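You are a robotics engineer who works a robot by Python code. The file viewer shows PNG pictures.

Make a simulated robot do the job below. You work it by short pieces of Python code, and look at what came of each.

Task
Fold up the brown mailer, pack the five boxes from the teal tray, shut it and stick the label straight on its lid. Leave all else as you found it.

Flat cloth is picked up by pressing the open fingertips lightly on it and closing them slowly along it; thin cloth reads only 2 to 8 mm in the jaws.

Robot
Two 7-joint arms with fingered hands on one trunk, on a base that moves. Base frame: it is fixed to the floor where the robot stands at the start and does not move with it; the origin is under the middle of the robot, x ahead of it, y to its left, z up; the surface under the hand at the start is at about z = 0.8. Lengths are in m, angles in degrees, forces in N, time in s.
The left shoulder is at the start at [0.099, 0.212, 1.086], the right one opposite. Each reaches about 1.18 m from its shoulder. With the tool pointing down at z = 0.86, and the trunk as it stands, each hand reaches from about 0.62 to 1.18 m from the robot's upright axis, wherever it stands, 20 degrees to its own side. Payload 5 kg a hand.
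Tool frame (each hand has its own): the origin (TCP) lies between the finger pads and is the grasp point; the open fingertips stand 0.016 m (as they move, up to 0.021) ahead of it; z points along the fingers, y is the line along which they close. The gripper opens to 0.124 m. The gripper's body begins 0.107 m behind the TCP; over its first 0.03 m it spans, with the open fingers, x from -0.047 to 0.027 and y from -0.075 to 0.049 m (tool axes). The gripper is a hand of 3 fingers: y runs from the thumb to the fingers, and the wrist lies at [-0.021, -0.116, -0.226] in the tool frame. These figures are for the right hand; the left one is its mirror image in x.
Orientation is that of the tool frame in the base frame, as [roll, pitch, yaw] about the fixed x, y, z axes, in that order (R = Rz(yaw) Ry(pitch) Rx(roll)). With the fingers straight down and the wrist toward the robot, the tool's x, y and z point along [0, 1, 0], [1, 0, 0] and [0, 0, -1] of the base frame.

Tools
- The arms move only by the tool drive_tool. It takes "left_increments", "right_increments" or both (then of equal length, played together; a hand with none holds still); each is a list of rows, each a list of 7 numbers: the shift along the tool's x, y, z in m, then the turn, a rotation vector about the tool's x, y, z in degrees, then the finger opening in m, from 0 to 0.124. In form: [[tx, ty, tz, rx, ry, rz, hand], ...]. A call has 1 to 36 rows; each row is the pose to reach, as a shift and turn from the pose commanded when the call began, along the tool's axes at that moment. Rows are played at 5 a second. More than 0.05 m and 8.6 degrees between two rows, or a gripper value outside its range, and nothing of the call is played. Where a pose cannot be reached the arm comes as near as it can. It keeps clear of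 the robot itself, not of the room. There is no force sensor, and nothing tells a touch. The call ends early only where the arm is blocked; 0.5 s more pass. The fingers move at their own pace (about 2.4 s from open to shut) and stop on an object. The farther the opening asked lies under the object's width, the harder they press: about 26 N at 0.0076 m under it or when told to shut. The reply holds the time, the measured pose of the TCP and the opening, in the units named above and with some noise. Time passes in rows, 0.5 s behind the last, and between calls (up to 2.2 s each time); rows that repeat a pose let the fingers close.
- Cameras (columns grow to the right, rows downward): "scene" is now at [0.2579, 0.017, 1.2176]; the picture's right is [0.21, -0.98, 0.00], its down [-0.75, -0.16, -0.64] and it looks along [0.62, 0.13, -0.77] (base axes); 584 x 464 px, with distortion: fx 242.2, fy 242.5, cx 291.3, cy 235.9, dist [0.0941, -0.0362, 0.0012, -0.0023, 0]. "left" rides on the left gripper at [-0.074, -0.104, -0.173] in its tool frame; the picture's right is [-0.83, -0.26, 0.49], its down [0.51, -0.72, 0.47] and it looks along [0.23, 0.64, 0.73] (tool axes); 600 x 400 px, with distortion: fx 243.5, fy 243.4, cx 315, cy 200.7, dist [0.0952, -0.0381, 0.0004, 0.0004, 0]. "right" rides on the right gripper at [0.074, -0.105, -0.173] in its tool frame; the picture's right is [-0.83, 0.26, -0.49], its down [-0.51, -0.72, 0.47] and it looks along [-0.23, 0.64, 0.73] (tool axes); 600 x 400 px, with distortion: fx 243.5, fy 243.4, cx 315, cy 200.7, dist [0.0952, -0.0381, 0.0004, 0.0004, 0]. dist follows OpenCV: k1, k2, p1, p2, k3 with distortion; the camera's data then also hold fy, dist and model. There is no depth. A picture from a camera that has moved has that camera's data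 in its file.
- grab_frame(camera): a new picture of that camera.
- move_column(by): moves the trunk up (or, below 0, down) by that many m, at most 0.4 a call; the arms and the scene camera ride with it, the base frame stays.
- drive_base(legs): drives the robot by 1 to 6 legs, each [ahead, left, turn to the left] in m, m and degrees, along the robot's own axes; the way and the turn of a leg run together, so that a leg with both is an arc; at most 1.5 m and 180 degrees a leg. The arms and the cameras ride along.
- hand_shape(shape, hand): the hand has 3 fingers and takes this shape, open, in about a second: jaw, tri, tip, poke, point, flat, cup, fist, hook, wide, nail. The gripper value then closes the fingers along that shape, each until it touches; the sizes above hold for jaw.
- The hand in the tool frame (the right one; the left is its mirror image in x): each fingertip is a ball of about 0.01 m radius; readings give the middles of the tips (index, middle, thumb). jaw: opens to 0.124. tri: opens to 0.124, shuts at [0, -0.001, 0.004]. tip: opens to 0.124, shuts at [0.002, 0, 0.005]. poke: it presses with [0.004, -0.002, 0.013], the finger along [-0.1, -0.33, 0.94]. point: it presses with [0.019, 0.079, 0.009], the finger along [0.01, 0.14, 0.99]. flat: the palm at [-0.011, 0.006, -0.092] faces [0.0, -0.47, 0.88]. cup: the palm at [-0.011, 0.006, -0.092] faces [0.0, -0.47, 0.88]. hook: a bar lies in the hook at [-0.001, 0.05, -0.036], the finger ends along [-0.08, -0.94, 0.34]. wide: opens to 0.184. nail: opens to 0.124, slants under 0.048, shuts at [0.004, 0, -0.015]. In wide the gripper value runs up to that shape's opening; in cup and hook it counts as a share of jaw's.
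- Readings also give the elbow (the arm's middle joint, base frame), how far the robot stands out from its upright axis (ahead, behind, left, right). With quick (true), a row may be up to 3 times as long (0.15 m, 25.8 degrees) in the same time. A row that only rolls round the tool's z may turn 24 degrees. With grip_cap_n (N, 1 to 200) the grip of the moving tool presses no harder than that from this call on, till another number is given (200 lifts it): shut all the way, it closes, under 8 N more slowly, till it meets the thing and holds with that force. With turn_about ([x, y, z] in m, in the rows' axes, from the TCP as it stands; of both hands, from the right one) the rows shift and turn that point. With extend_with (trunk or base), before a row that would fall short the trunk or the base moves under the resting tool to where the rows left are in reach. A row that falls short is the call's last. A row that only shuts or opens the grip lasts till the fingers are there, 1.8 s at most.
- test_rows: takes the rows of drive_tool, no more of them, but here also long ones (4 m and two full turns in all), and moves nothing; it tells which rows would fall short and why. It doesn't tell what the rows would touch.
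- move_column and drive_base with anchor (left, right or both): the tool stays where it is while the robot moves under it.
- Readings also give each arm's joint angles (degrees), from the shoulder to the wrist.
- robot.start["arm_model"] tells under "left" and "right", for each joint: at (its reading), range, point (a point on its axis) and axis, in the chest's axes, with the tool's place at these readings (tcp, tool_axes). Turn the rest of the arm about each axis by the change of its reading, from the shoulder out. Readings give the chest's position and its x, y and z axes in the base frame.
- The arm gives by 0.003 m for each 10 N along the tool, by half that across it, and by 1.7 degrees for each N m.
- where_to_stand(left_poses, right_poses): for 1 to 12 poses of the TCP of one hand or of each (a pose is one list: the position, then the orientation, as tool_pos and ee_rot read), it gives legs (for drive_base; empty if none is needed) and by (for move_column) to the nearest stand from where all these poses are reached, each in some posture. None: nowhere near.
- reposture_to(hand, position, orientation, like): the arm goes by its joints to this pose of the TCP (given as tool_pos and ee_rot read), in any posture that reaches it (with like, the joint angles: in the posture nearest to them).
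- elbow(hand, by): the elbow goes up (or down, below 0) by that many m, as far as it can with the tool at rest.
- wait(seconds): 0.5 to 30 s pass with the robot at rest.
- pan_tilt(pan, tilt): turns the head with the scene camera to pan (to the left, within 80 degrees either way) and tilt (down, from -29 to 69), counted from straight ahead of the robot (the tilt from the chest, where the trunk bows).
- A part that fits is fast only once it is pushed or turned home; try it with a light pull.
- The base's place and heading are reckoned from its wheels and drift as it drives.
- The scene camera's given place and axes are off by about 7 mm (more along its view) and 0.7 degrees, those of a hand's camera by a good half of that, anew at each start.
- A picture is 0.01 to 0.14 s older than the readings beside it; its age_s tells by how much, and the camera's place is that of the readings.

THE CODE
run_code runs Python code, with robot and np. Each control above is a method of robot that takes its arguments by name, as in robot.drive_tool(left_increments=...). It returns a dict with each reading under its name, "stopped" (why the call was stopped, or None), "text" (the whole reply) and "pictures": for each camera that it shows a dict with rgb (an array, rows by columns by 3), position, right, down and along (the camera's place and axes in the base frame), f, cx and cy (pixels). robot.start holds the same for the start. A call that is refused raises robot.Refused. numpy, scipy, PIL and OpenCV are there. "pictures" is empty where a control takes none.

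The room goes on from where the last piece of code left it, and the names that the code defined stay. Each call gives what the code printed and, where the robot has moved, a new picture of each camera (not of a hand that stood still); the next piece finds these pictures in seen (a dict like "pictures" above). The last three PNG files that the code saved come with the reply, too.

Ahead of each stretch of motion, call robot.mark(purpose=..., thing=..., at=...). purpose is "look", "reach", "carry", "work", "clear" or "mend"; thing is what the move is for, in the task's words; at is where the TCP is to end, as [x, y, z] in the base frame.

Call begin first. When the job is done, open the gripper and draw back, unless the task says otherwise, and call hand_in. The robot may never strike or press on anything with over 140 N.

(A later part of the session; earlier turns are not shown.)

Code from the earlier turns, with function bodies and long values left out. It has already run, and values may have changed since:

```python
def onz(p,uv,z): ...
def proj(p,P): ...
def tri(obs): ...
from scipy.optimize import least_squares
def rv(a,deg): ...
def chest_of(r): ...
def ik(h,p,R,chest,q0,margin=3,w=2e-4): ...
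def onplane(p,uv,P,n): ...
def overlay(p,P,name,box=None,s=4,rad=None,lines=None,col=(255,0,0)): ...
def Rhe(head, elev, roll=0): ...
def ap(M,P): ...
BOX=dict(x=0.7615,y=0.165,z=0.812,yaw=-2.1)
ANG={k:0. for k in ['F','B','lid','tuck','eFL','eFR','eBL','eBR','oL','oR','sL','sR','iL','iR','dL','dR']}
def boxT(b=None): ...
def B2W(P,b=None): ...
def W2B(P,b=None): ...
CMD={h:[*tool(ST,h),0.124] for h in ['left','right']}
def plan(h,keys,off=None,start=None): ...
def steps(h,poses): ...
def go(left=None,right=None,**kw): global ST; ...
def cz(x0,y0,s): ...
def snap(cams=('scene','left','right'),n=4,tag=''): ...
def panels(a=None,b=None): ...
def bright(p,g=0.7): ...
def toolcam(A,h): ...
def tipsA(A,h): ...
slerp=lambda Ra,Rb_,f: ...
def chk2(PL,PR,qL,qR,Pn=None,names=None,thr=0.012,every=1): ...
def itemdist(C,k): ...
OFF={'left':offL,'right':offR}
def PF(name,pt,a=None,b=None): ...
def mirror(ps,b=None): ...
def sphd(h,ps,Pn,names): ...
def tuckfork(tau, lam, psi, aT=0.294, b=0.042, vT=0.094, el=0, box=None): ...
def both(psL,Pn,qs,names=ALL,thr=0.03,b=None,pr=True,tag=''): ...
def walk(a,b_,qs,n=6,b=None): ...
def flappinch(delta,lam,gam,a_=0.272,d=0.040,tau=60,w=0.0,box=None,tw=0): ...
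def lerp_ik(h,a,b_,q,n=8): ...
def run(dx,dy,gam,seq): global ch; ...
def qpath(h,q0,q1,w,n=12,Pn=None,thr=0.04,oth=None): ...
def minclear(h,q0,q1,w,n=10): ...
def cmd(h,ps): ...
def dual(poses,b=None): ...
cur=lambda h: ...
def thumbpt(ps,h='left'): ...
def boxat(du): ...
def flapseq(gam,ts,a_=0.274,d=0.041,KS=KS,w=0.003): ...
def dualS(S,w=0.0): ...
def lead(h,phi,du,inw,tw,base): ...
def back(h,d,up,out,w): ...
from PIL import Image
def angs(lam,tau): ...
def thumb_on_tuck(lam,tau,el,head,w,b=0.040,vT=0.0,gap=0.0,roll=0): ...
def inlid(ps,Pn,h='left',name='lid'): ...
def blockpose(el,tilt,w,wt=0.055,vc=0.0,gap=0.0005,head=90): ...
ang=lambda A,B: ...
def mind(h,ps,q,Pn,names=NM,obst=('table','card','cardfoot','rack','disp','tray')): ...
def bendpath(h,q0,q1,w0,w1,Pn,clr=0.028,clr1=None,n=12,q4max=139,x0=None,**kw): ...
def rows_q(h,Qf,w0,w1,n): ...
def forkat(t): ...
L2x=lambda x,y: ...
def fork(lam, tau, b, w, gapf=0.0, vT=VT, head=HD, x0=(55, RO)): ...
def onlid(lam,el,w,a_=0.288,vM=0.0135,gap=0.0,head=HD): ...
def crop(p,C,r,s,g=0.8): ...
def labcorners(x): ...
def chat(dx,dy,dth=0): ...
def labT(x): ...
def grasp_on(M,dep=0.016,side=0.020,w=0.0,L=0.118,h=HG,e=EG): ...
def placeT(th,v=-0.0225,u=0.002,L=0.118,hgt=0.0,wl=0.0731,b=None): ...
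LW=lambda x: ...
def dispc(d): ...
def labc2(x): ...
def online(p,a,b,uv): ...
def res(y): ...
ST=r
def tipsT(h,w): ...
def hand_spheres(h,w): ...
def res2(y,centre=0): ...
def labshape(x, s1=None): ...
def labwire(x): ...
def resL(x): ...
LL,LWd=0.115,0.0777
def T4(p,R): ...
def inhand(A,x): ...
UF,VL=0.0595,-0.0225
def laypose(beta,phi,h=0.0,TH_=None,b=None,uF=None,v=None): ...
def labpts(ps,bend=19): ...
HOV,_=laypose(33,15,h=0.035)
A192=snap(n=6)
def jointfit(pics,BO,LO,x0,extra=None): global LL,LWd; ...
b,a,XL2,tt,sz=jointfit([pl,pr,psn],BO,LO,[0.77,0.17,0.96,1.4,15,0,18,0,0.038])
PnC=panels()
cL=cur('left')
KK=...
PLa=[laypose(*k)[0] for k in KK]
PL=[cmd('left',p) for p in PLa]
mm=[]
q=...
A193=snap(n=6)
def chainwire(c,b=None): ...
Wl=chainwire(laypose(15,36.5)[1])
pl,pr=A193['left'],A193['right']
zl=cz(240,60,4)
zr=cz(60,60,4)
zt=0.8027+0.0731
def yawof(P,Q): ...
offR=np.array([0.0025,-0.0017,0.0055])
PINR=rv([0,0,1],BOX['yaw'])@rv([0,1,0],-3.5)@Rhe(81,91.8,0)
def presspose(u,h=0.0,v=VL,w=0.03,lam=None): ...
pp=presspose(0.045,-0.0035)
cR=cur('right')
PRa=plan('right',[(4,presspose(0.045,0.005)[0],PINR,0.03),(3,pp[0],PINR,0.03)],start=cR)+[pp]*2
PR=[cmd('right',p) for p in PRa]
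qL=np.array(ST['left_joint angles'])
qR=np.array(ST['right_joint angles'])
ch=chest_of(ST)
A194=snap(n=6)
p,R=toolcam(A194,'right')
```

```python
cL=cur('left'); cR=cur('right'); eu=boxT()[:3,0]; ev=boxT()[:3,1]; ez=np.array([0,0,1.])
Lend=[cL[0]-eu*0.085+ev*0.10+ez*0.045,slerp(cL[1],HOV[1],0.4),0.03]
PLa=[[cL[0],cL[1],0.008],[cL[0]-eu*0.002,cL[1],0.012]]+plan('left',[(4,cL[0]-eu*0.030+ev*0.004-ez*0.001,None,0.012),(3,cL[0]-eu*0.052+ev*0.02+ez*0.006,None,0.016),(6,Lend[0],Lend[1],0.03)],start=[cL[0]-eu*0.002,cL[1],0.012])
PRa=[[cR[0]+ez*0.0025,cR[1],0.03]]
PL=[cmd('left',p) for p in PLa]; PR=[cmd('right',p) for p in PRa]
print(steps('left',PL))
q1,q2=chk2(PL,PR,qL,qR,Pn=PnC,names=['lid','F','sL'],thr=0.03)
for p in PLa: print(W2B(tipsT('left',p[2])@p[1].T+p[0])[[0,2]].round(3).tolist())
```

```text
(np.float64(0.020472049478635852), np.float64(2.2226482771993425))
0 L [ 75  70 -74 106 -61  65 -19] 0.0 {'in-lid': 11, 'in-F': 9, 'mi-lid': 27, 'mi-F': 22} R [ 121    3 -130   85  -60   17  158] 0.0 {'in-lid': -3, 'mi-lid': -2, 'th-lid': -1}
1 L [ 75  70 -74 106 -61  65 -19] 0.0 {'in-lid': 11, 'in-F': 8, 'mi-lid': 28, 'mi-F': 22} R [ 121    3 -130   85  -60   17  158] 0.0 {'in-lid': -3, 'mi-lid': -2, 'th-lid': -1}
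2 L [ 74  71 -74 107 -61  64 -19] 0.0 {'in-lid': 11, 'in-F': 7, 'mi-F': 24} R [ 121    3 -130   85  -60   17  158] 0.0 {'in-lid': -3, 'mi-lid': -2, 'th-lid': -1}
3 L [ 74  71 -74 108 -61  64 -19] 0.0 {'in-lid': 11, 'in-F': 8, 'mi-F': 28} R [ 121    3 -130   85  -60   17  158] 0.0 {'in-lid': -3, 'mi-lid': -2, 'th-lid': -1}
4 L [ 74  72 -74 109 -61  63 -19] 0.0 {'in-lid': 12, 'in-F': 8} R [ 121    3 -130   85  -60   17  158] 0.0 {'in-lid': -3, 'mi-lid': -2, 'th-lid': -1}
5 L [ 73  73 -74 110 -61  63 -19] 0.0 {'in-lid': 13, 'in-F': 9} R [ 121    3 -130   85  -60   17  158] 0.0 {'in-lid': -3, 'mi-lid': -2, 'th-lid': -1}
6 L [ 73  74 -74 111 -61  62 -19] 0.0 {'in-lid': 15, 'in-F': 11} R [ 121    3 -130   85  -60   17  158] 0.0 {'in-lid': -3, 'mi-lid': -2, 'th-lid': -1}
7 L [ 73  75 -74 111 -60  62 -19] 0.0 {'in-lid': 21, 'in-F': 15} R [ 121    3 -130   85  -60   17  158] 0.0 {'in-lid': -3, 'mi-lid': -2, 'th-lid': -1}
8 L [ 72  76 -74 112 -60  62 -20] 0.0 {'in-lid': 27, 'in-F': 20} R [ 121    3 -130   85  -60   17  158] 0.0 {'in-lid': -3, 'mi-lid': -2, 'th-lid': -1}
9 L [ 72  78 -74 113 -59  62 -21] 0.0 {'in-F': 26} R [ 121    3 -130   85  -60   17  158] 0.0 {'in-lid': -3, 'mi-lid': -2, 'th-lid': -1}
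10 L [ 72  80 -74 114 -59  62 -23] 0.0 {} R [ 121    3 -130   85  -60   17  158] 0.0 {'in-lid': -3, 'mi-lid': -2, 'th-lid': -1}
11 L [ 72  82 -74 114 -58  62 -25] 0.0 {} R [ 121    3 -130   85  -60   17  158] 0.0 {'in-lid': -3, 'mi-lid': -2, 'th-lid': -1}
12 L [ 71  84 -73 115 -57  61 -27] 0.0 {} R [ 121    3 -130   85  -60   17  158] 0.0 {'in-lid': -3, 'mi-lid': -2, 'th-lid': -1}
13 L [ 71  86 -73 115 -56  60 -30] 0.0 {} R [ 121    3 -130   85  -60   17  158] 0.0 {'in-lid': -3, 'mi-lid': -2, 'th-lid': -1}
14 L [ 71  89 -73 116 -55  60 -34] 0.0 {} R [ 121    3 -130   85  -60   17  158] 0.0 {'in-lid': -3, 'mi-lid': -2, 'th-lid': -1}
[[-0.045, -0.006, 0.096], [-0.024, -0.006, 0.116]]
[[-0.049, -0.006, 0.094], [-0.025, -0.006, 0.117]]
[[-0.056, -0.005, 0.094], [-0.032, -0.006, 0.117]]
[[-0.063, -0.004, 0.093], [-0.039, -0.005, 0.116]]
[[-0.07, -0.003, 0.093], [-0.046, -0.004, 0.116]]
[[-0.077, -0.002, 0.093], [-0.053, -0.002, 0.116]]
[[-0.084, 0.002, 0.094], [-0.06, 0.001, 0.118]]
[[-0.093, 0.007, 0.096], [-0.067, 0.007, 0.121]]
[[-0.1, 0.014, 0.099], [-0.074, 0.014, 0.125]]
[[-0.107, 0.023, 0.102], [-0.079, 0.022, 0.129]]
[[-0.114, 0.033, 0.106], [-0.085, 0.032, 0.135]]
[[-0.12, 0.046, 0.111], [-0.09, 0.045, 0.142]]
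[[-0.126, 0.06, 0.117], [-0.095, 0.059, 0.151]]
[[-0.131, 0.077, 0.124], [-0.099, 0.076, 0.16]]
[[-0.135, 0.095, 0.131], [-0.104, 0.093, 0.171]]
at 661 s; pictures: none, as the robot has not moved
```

```python
robot.mark(purpose='clear',thing='label',at=[float(v) for v in Lend[0]])
r=go(PL,PR)
qL=np.array(ST['left_joint angles']); qR=np.array(ST['right_joint angles']); ch=chest_of(ST)
A195=snap(n=6)
p,R=toolcam(A195,'right'); print(((p-CMD['right'][0])*1e3).round(1),W2B(tipsA(A195,'right')).round(4).tolist(),ST['right_fingertips'])
overlay(bright(A195['left'],0.75),None,'l.png',(280,80,600,380),4,lines=None); overlay(bright(A195['right'],0.75),None,'r.png',(60,60,380,340),4,lines=None);overlay(bright(A195['scene'],0.9),None,'s.png',(140,190,280,300),8,lines=None)
```

```text
left pos [0.6839 0.2861 0.9538] err mm [-0.4 -4.4 -1.1] rot err [-0.3  0.   0. ] w 0.0292 tip q [ 69.  89. -71. 116. -55.  60. -34.] elb [0.28 0.63 1.29]
right pos [0.8567 0.1757 0.8912] err mm [2.4 1.2 8.3] rot err [ 1.   0.2 -0.5] w 0.0319 jaw q [ 121.    3. -130.   85.  -60.   17.  158.] elb [ 0.7  -0.27  1.38]
t 664.2 stopped None
["left joints allow a turn about the tool's z of: [70.0, -260.0]", "right joints allow a turn about the tool's z of: [10.0, -360.0]"]
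[ 2.2 -0.4  8.1] [[0.0451, 0.0045, 0.083], [0.0685, 0.0009, 0.0841], [0.0452, -0.0465, 0.0858]] [[0.0081, 0.0239, 0.0048], [-0.0156, 0.0242, 0.0049], [-0.0006, -0.0264, 0.0026]]
at 664 s; pictures: scene, left, l.png, r.png, s.png
```

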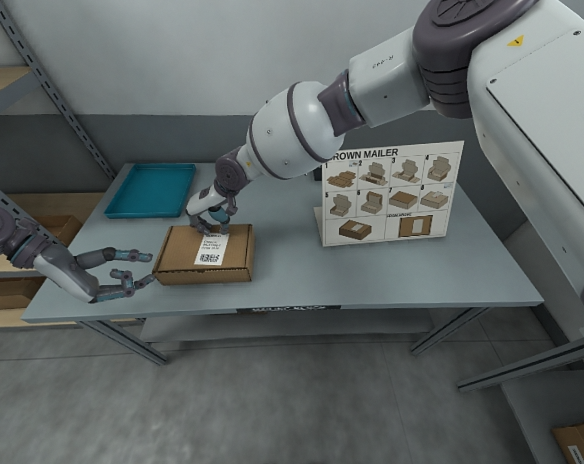

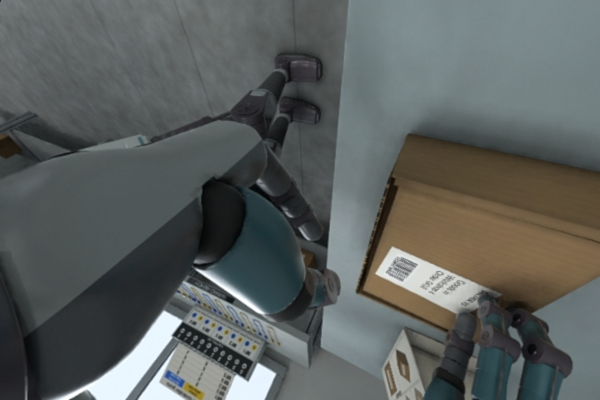

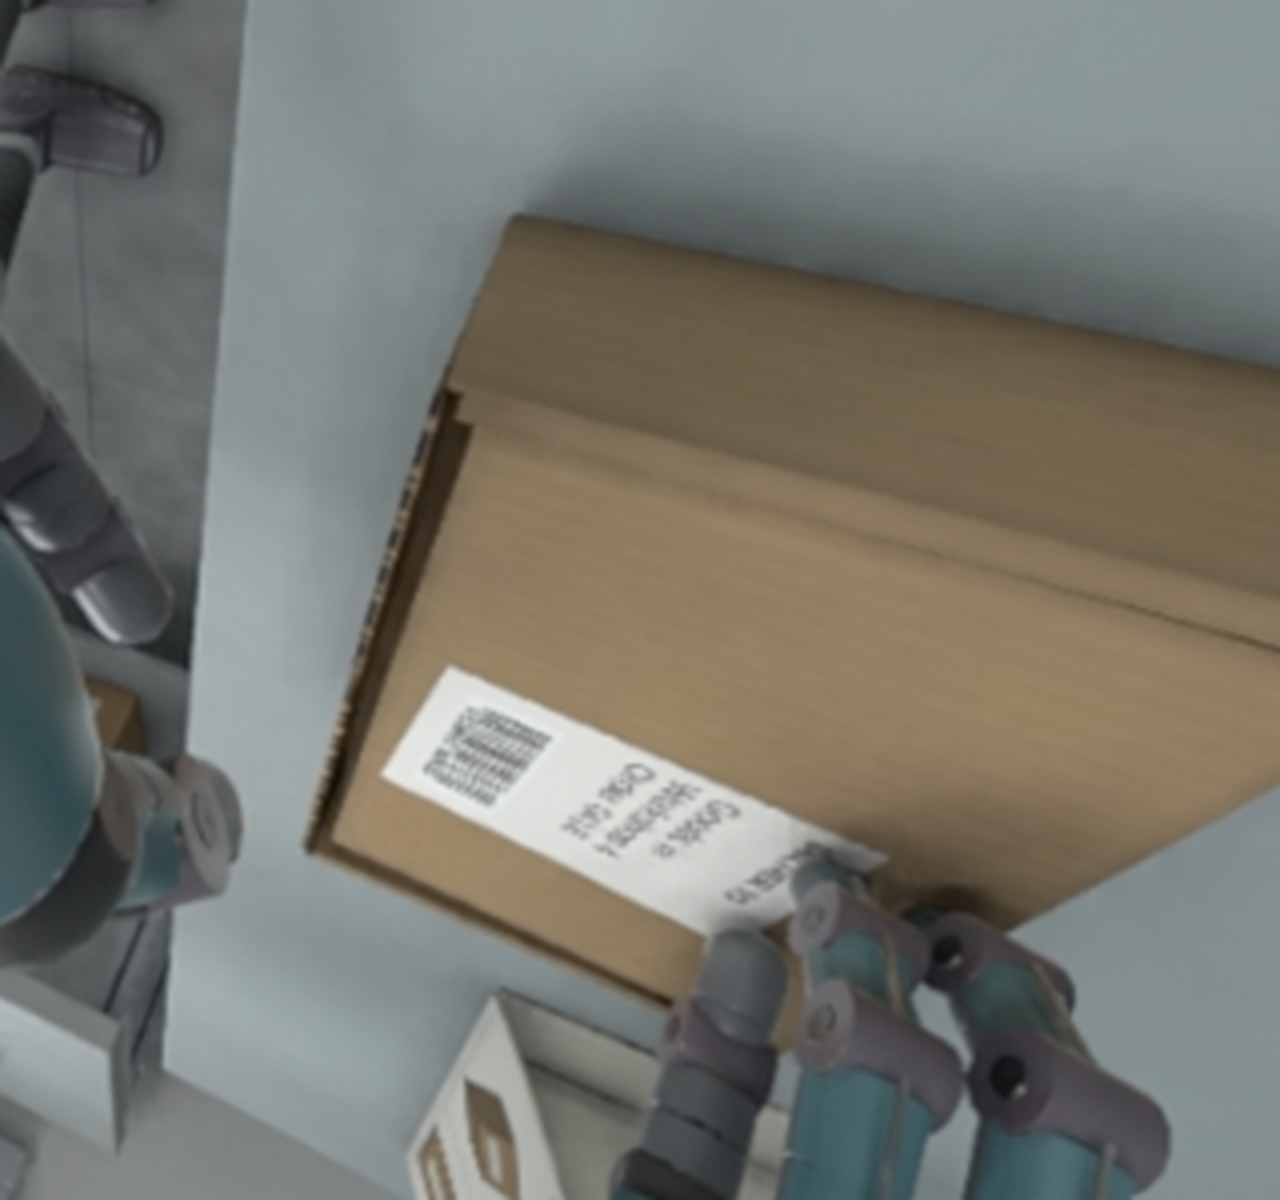

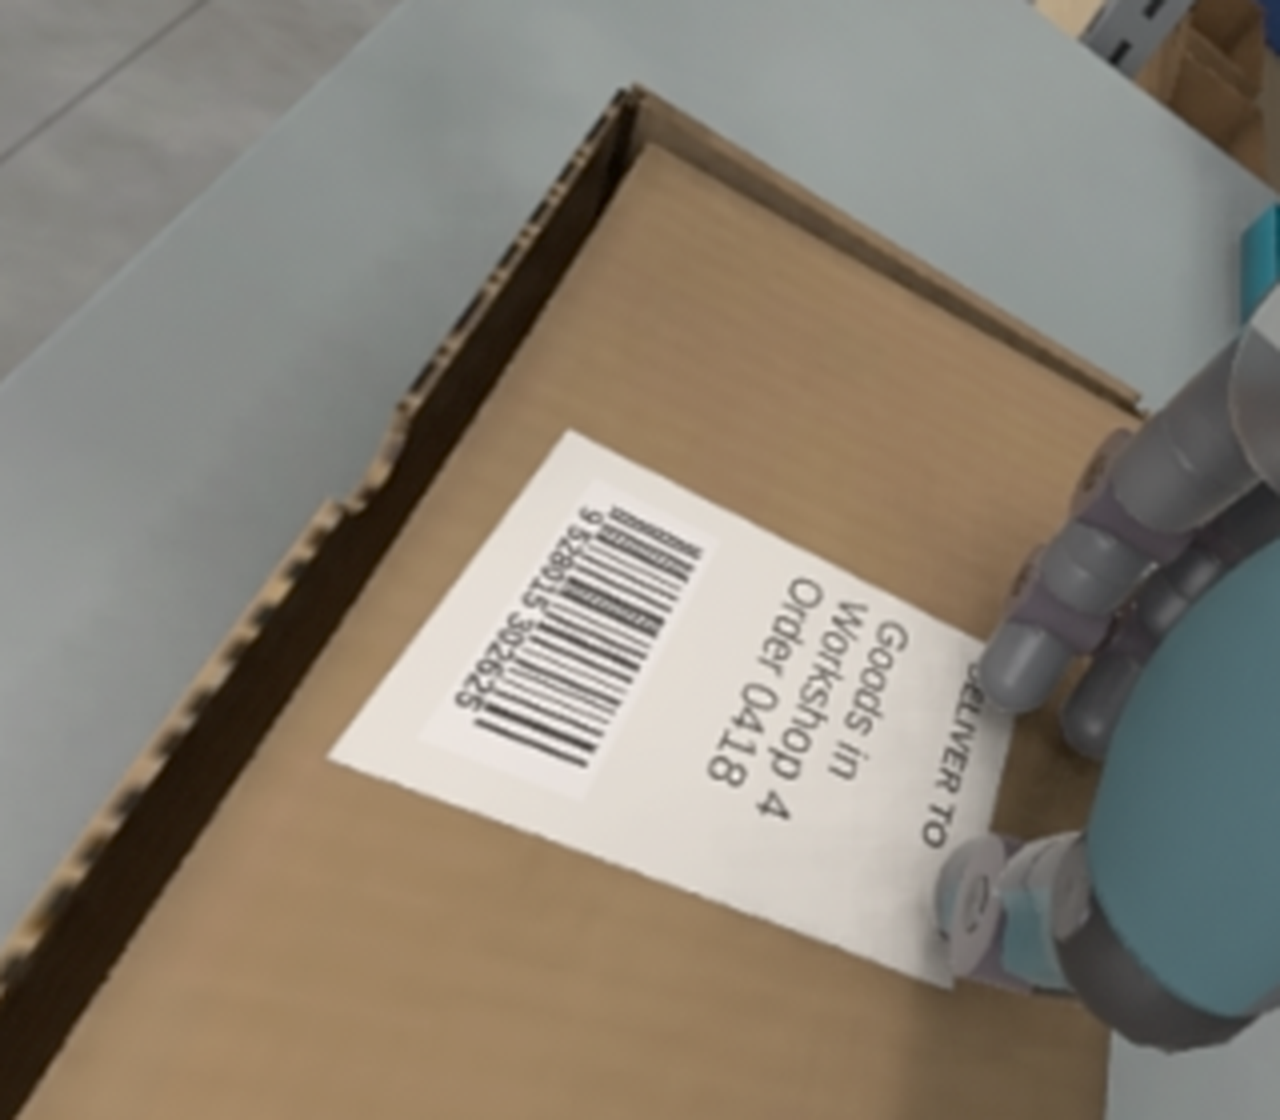

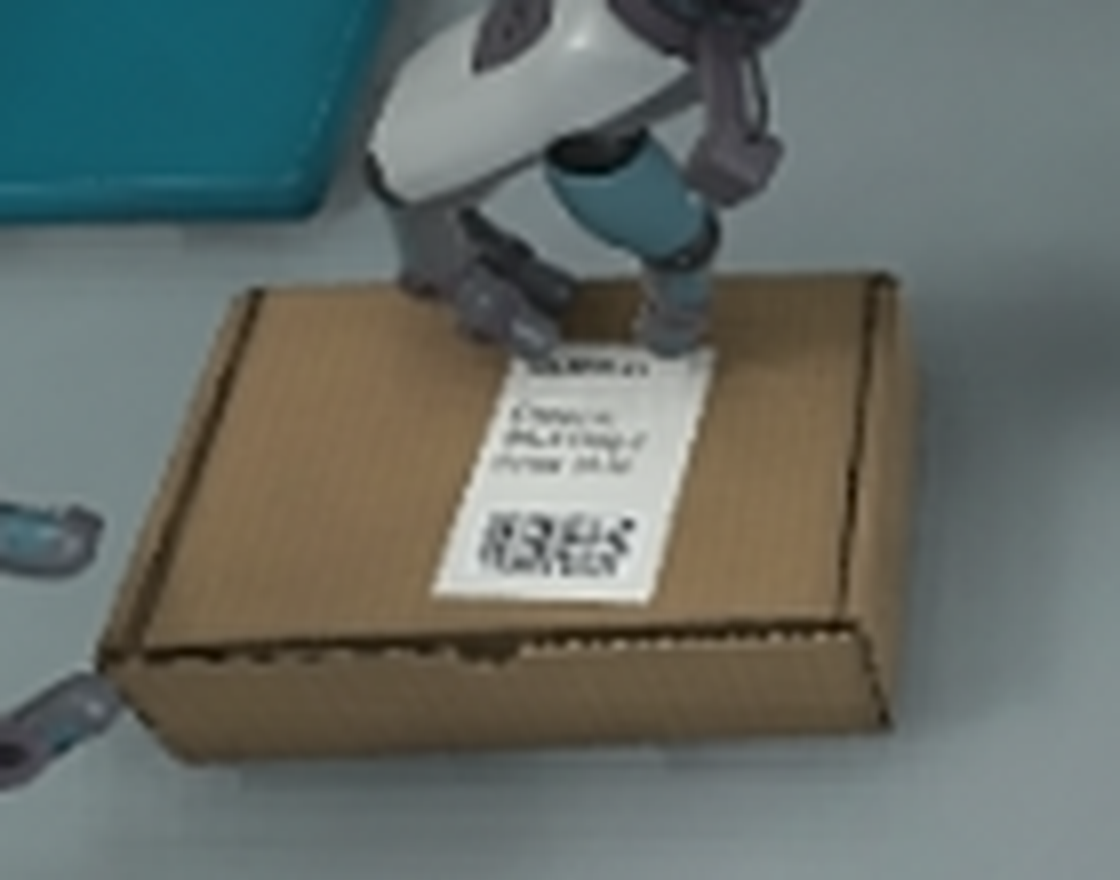

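```python
pl,pr,psn=A195['left'],A195['right'],A195['scene']; zl=cz(280,80,4); zr=cz(60,60,4); zs=cz(140,190,8)
def onlidp(p,uv):
    M=panels()['lid'][0]; return W2B(onplane(p,uv,ap(M,np.array([0.2,0,-0.003])),M[:3,2]))
def angv(P,Q): d=P-Q; return round(np.degrees(np.arctan2(-d[0],d[1])),2)
def angu(P,Q): d=P-Q; return round(np.degrees(np.arctan2(d[1],d[0])),2)
NL,NR,FR=[onlidp(pr,zr(*u)) for u in [(570,429),(328,757),(953,989)]]; E=onlidp(pr,zr(975,638))
f1,f2=[onlidp(pr,zr(*u)) for u in [(650,143),(60,1040)]]; b1,b2=[onlidp(pr,zr(*u)) for u in [(1112,1050),(1108,1118)]]
print('right',NL.round(4),NR.round(4),FR.round(4),'near edge',angv(NL,NR),'right edge',angu(FR,NR),'left edge',angu(E,NL),'lid front',angv(f1,f2),f1.round(4),f2.round(4))
NL,NR,FL=[onlidp(pl,zl(*u)) for u in [(450,666),(380,776),(888,859)]]; f1,f2=[onlidp(pl,zl(*u)) for u in [(473,426),(330,840)]]
print('left',NL.round(4),NR.round(4),FL.round(4),'near edge',angv(NL,NR),'left edge',angu(FL,NL),'lid front',angv(f1,f2),f1.round(4),f2.round(4))
NL,NR,FR=[onlidp(psn,zs(*u)) for u in [(432,596),(650,604),(718,347)]]; f1,f2=[onlidp(psn,zs(*u)) for u in [(140,646),(838,618)]]
print('scene',NL.round(4),NR.round(4),FR.round(4),'near edge',angv(NL,NR),'right edge',angu(FR,NR),'lid front',angv(f1,f2),f1.round(4),f2.round(4))
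```

```text
right [-0.0596  0.0248  0.0711] [-0.0665 -0.0512  0.071 ] [ 0.0479 -0.061   0.0728] near edge -5.17 right edge -4.86 left edge -4.84 lid front -0.46 [-0.0741  0.1162  0.0709] [-0.0758 -0.0932  0.0708]
left [-0.0611  0.0265  0.0711] [-0.0682 -0.0494  0.071 ] [0.0527 0.0144 0.0729] near edge -5.35 left edge -6.1 lid front -0.12 [-0.0767  0.1173  0.0708] [-0.0772 -0.1126  0.0708]
scene [-0.0632  0.0241  0.071 ] [-0.0699 -0.0521  0.0709] [ 0.0468 -0.061   0.0728] near edge -5.06 right edge -4.34 lid front 0.05 [-0.0788  0.1172  0.0708] [-0.0785 -0.1185  0.0708]
at 664 s; pictures: none, as the robot has not moved
```

```python
cR=cur('right'); piv=cR[0]+cR[1]@np.array([0.0085,0.0238,0.0049])
def about(ps,Rw,c,d=0): return [c+Rw@(ps[0]-c)+d,Rw@ps[1],ps[2]]
Rt=lambda f:rv(ev,-3*f)@rv(eu,4.3*f)
PRa=[about(cR,Rt(f),piv,ez*0.0006*f) for f in (0.4,0.8,1,1)]
b_=PRa[-1]
PRa+=[about(b_,rv(ez,5.0*f),piv) for f in (0.15,0.4,0.65,0.88,1.0)]
for p in (PRa[3],PRa[-1]): print(W2B(np.array(ST['right_fingertips'])@p[1].T+p[0]).round(4).tolist())
PR=[cmd('right',p) for p in PRa]
chk2(None,PR,qL,qR,Pn=PnC,names=['lid'],thr=0.02,every=4)
robot.mark(purpose='mend',thing='label',at=[float(v) for v in PRa[-1][0]])
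r=go(None,PR)
qR=np.array(ST['right_joint angles'])
A196=snap(n=6)
p,R=toolcam(A196,'right'); print(((p-CMD['right'][0])*1e3).round(1),W2B(tipsA(A196,'right')).round(4).tolist(),ST['right_fingertips'])
overlay(bright(A196['left'],0.75),None,'l.png',(280,80,600,380),4,lines=None); overlay(bright(A196['right'],0.75),None,'r.png',(60,60,380,340),4,lines=None);overlay(bright(A196['scene'],0.9),None,'s.png',(140,190,280,300),8,lines=None)
```

```text
[[0.0452, 0.0031, 0.0805], [0.0685, -0.0004, 0.0828], [0.0457, -0.048, 0.0805]]
[[0.0452, 0.0031, 0.0805], [0.0687, 0.0017, 0.0828], [0.0501, -0.0477, 0.0805]]
0 L [ 69  89 -71 116 -55  60 -34] 0.0 {} R [ 122    4 -131   86  -61   14  158] 0.0 {'in-lid': -3, 'mi-lid': -1, 'th-lid': -2}
4 L [ 69  89 -71 116 -55  60 -34] 0.0 {} R [ 121    5 -131   88  -62   10  157] 0.0 {'in-lid': -2, 'mi-lid': 0, 'th-lid': -4}
8 L [ 69  89 -71 116 -55  60 -34] 0.0 {} R [ 117    8 -125   86  -62   17  148] 0.0 {'in-lid': -2, 'mi-lid': 0, 'th-lid': -4}
left pos [0.6821 0.2846 0.9549] err mm [-2.2 -5.9  0. ] rot err [-0.1 -0.1  0.2] w 0.0292 tip q [ 69.  89. -71. 116. -55.  60. -34.] elb [0.28 0.63 1.29]
right pos [0.8576 0.1743 0.8926] err mm [ 1.4 -0.4 10.7] rot err [ 0.2  0.5 -0.4] w 0.0316 jaw q [ 117.    8. -125.   86.  -61.   17.  149.] elb [ 0.71 -0.3   1.35]
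t 666.4 stopped None
["right joints allow a turn about the tool's z of: [10.0, -360.0]"]
[ 0.7 -2.2 10.3] [[0.0432, 0.0029, 0.0853], [0.067, 0.0011, 0.0876], [0.0456, -0.0468, 0.0859]] [[0.0084, 0.024, 0.0049], [-0.0156, 0.0242, 0.0049], [0.0018, -0.0252, 0.0019]]
at 666 s; pictures: scene, right, l.png, r.png, s.png
```

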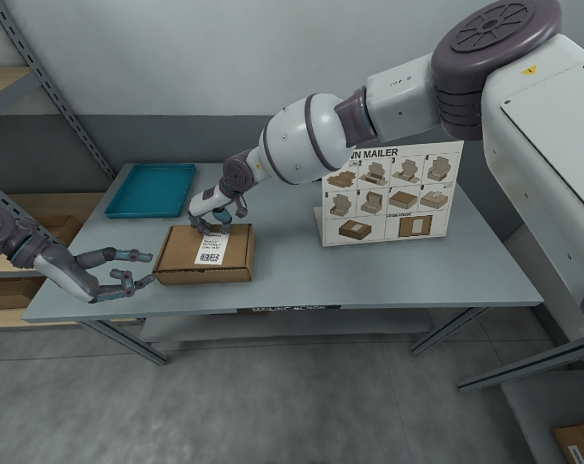

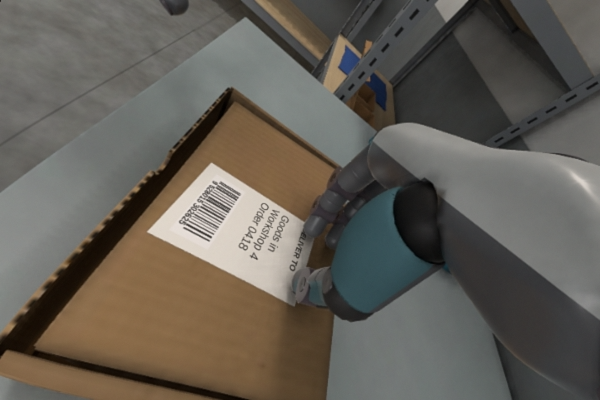

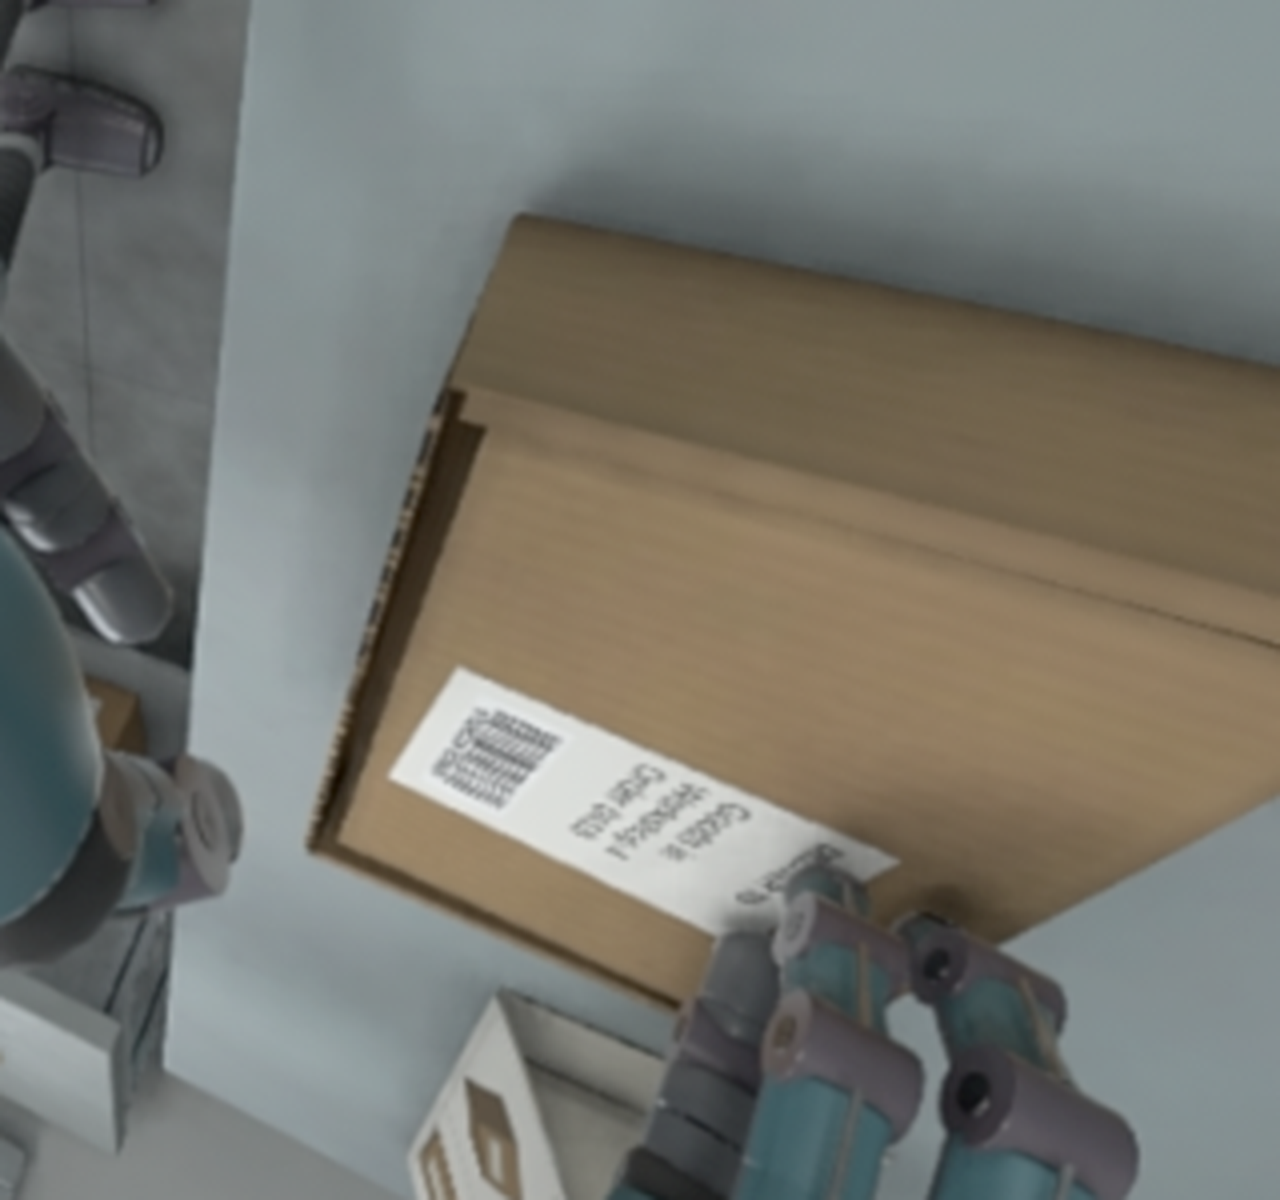

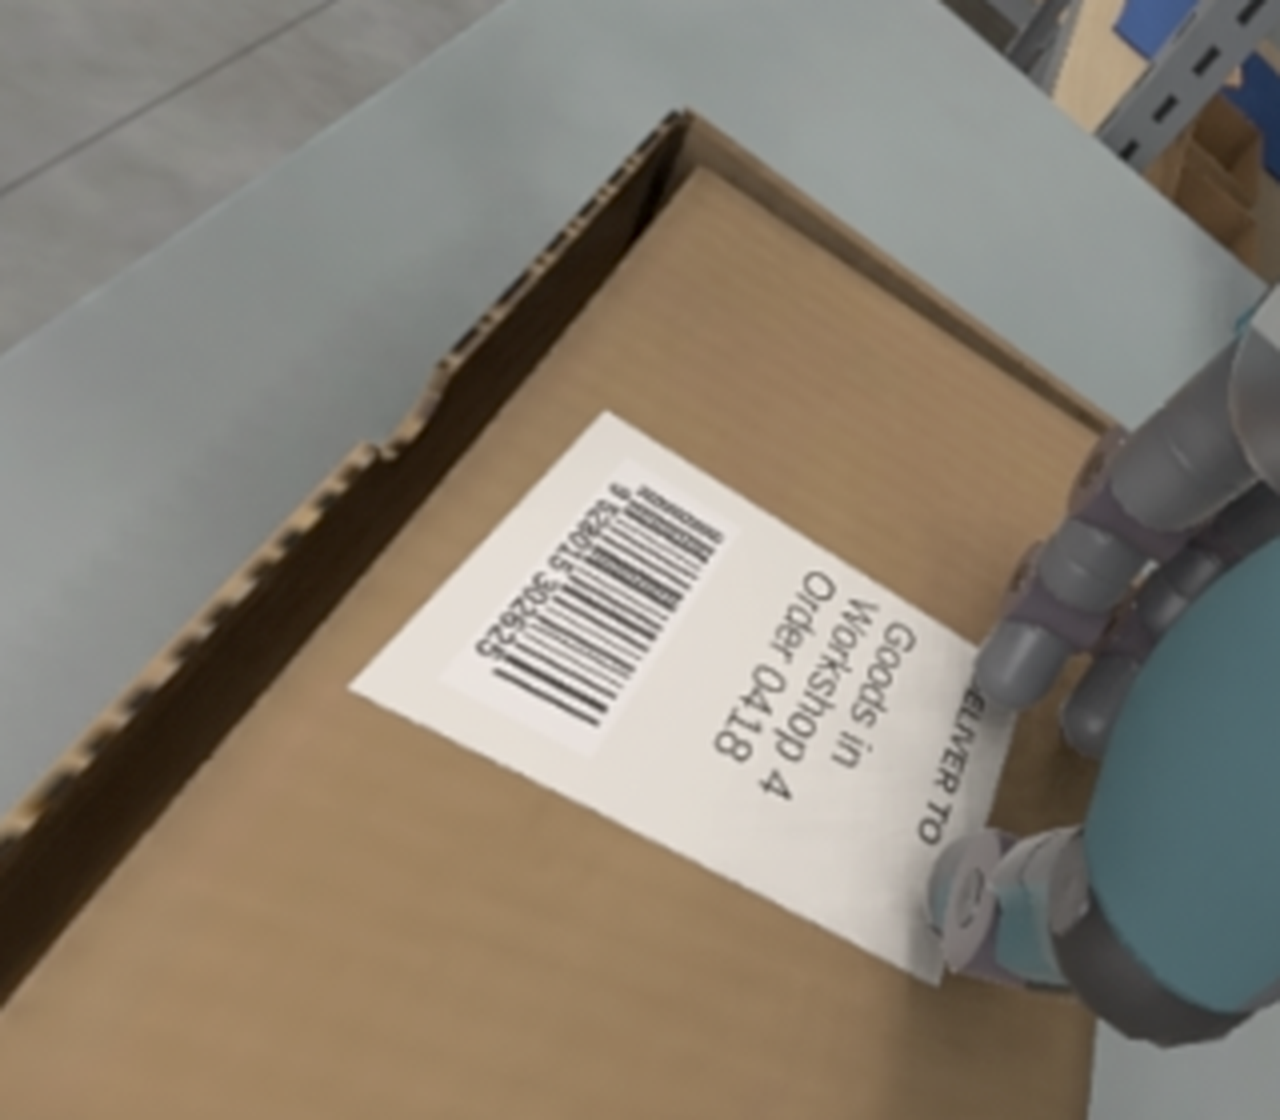

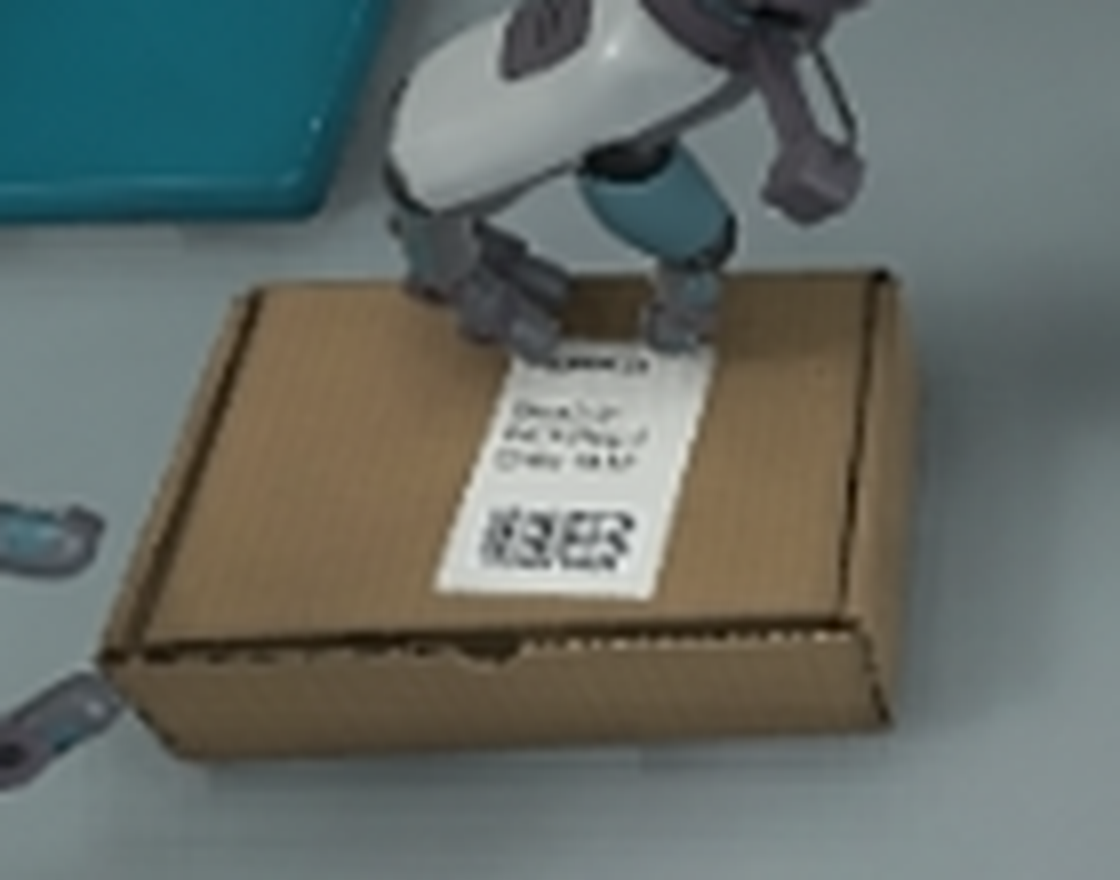

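```python
def labyaw(A,NLu,NRu,f1u,f2u):
    p=A['scene']; zs=cz(140,190,8); NL,NR,f1,f2=[onlidp(p,zs(*u)) for u in (NLu,NRu,f1u,f2u)]; print(NL.round(4),NR.round(4),angv(NL,NR),angv(f1,f2))
labyaw(A196,(436,591),(652,599),(142,643),(838,613))
cR=cur('right'); piv=cR[0]+cR[1]@np.array([0.004,0.0,0.0049])
PRa=[about(cR,rv(ez,7.0*f),piv,-eu*0.003*f) for f in (0.12,0.3,0.5,0.7,0.88,1.0,1.0)]
PR=[cmd('right',p) for p in PRa]
chk2(None,PR,qL,qR,Pn=PnC,names=['lid'],thr=0.02,every=6)
r=go(None,PR)
qR=np.array(ST['right_joint angles'])
A197=snap(n=6)
p,R=toolcam(A197,'right'); print(((p-CMD['right'][0])*1e3).round(1),W2B(tipsA(A197,'right')).round(4).tolist(),ST['right_fingertips'])
overlay(bright(A197['left'],0.75),None,'l.png',(280,80,600,380),4,lines=None); overlay(bright(A197['right'],0.75),None,'r.png',(60,60,380,340),4,lines=None);overlay(bright(A197['scene'],0.9),None,'s.png',(140,190,280,300),8,lines=None)
```

```text
[-0.0615  0.0232  0.0711] [-0.0682 -0.0525  0.071 ] -5.07 0.27
0 L [ 69  89 -71 116 -55  60 -34] 0.0 {} R [ 116    8 -124   86  -62   18  147] 0.0 {'in-lid': -2, 'mi-lid': 0, 'th-lid': -4}
6 L [ 69  89 -71 116 -55  60 -34] 0.0 {} R [ 112   10 -118   84  -60   25  136] 0.0 {'in-lid': -2, 'mi-lid': 0, 'th-lid': -4}
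left pos [0.682  0.2846 0.955 ] err mm [-2.3 -5.9  0.1] rot err [-0.1 -0.1  0.2] w 0.0292 tip q [ 69.  89. -71. 116. -55.  60. -34.] elb [0.28 0.63 1.29]
right pos [0.8539 0.1758 0.8926] err mm [ 0.6  0.8 10.7] rot err [ 0.2  0.4 -0.6] w 0.0317 jaw q [ 112.   10. -118.   84.  -60.   25.  137.] elb [ 0.7  -0.32  1.31]
t 668.3 stopped None
["right joints allow a turn about the tool's z of: [20.0, -360.0]"]
[ 1.2 -0.6 10.7] [[0.0379, 0.004, 0.0857], [0.0618, 0.0051, 0.088], [0.0492, -0.0454, 0.0857]] [[0.0084, 0.024, 0.0049], [-0.0156, 0.0242, 0.0049], [-0.001, -0.0258, 0.0026]]
at 668 s; pictures: scene, right, l.png, r.png, s.png
```

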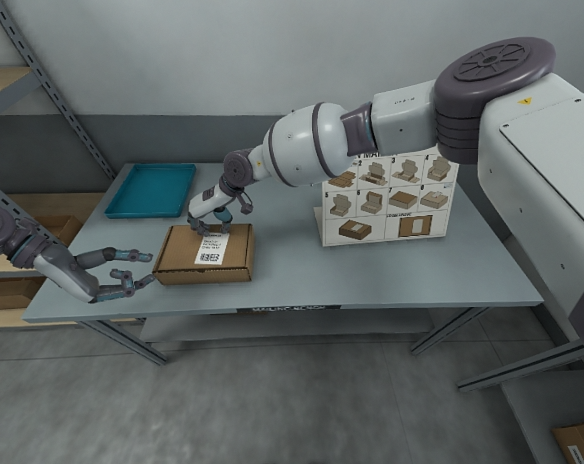

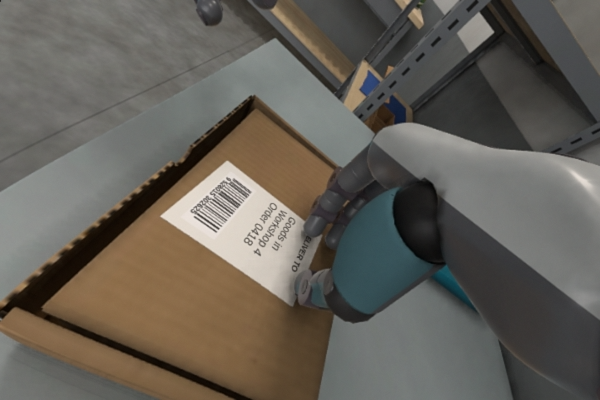

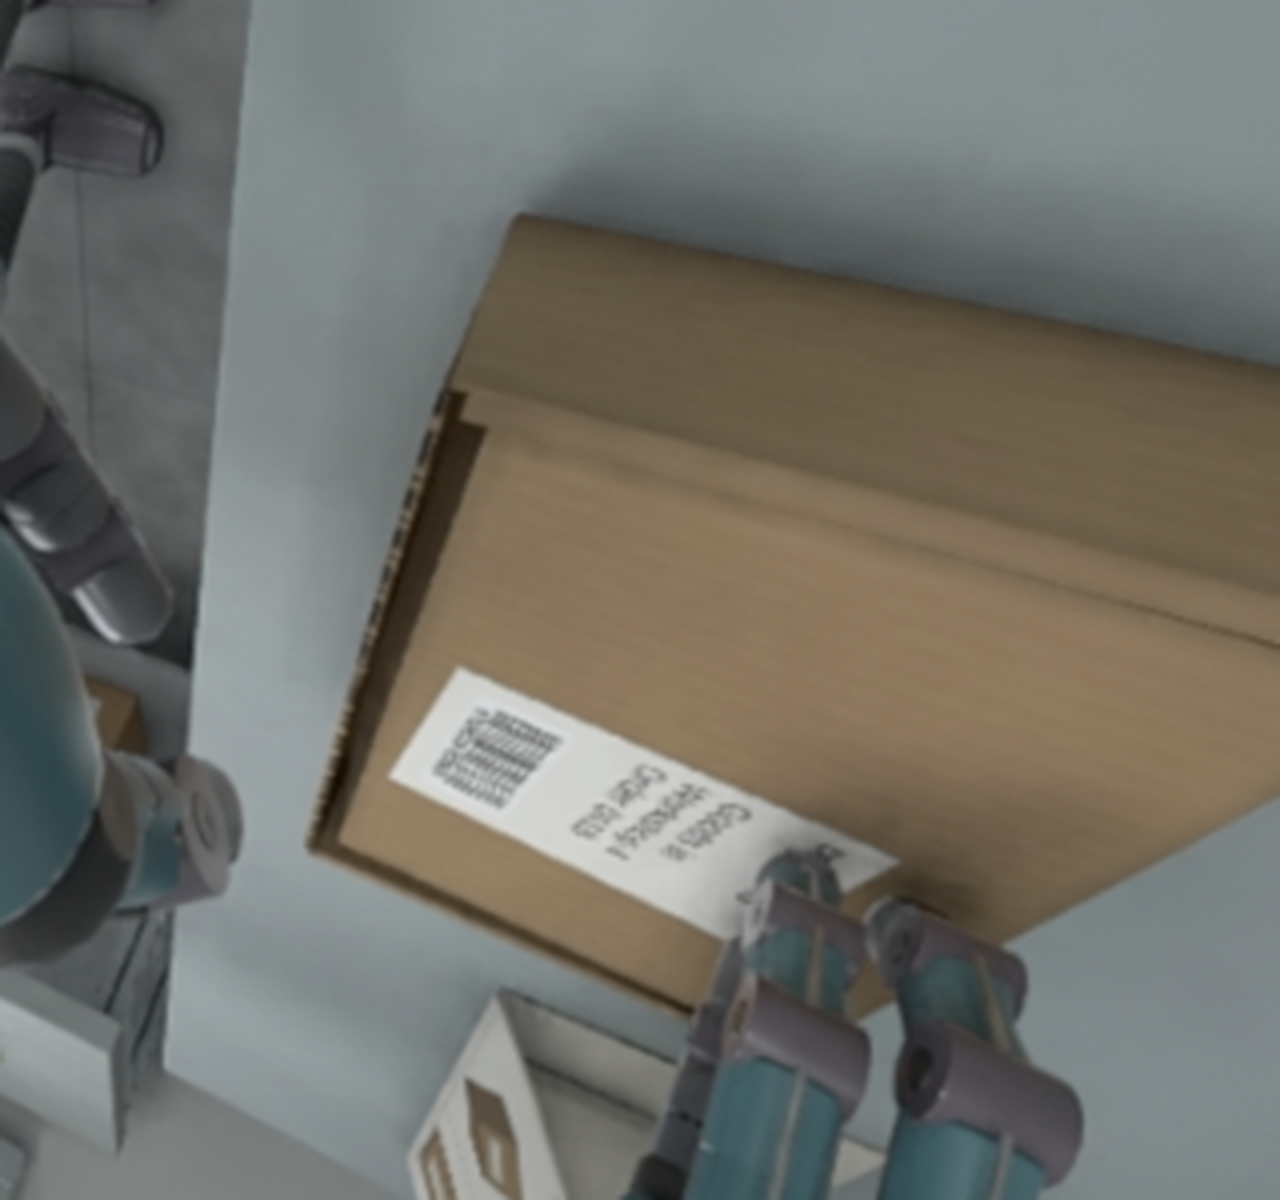

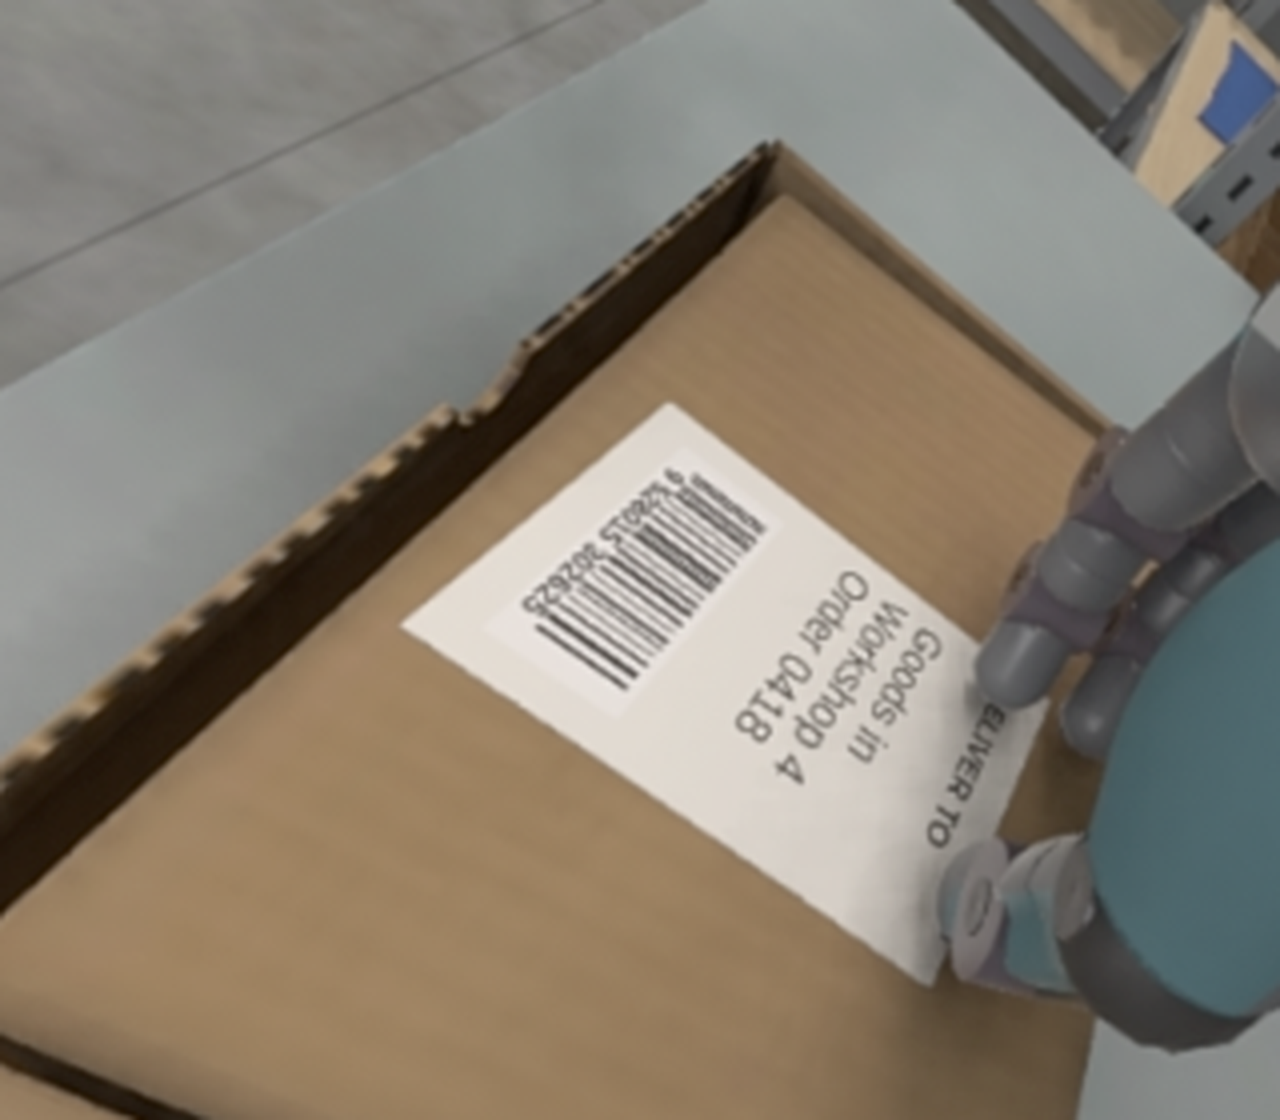

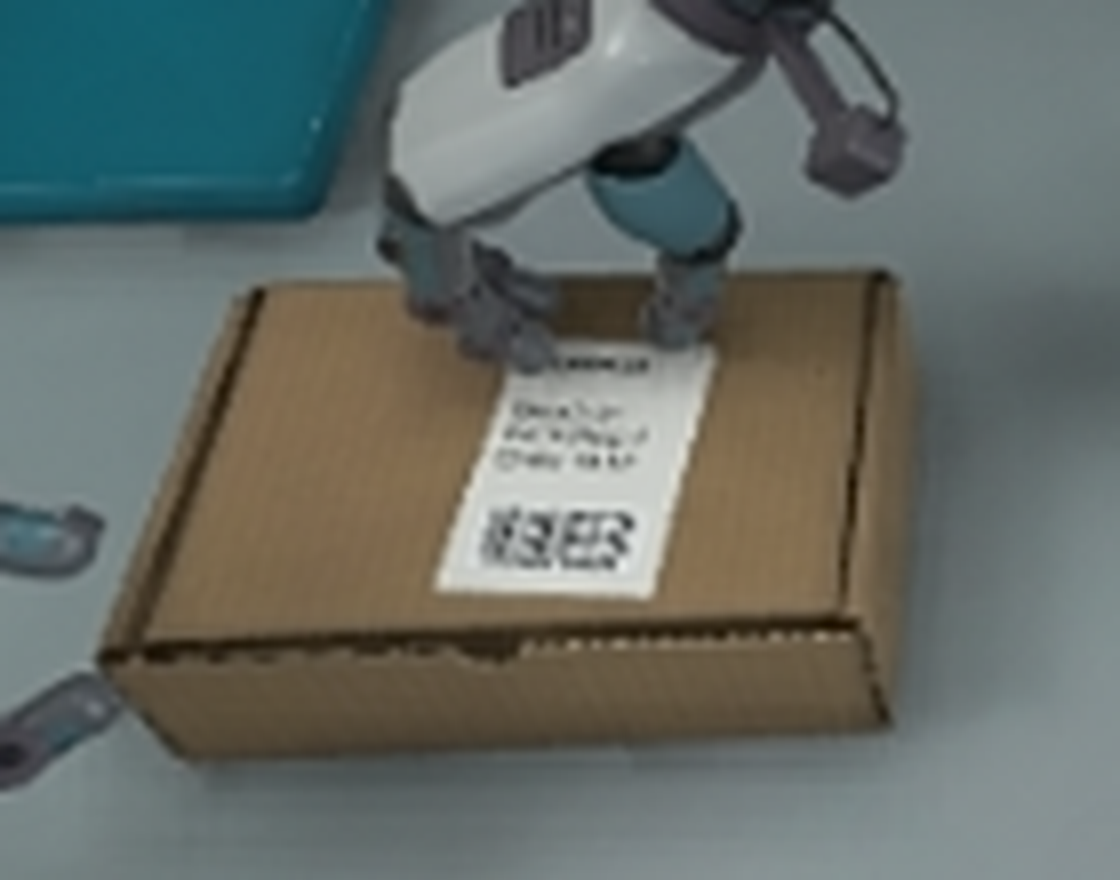

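```python
zr=cz(60,60,4)
OB={'A195':(A195,[(570,429),(328,757),(953,989)],(975,638),(650,143),(60,1040),(633,86)),
'A196':(A196,[(607,409),(347,686),(941,987)],(970,641),(700,165),(20,990),(683,107)),
'A197':(A197,[(669,401),(400,626),(933,987)],(972,634),(783,193),(20,901),(773,140))}
for k,(A,U_,E_,c1,e1,w1) in OB.items():
    p=A['right']
    def rs(y):
        C=labc2([y[0],y[1],y[2],y[3],0.1137,0.0768,-0.9]); o=list((proj(p,C[[3,2,1]])-np.array([zr(*u) for u in U_])).ravel())+[online(p,C[0],C[3],zr(*E_))]
        return np.array(o)
    s=least_squares(rs,[0.8,0.175,0.875,-4],x_scale=[1e-3]*3+[1]); C=labc2([*s.x,0.1137,0.0768,-0.9]); tp=tipsA(A,'right')
    n=np.cross(C[0]-C[3],C[3]-C[2]); n/=np.linalg.norm(n)
    print(k,s.x.round(4),s.fun.round(1),'tips over label',((tp-C[0])@n*1e3).round(1),A['st']['chest position'],A['st']['right_tool_pos'])
print(A194['st']['chest position'],A193['st']['chest position'],A192['st']['chest position'])
ims=[overlay(bright(A['right'],0.7),None,None,(275,195,355,325),6) for A in (A195,A196,A197)]
Image.fromarray(np.hstack(ims)).save('r.png')
ims=[overlay(bright(A['left'],0.7),None,None,(445,270,535,340),6) for A in (A195,A196,A197)]
Image.fromarray(np.hstack(ims)).save('l.png')
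```

```text
A195 [ 0.8013  0.175   0.8753 -3.654 ] [ 0.1 -0.5  0.2  0.5 -0.6  0.1 -0.4] tips over label [ 9.6 10.4 12.3] [0.2111, -0.0519, 1.3151] [0.8567, 0.1757, 0.8912]
A196 [ 0.8025  0.1734  0.8755 -3.6598] [ 0.2 -0.8  0.2  0.6 -0.5  0.1 -0.2] tips over label [11.8 13.6 12.2] [0.2101, -0.0522, 1.3152] [0.8576, 0.1743, 0.8926]
A197 [ 0.8036  0.1749  0.8755 -3.2029] [ 0.2 -0.7  0.1  0.4 -0.2 -0.1  0.3] tips over label [12.3 14.2 12.1] [0.2097, -0.0543, 1.3151] [0.8539, 0.1758, 0.8926]
[0.2106, -0.0523, 1.3153] [0.212, -0.0534, 1.3152] [0.2123, -0.053, 1.3147]
at 668 s; pictures: r.png, l.png
```

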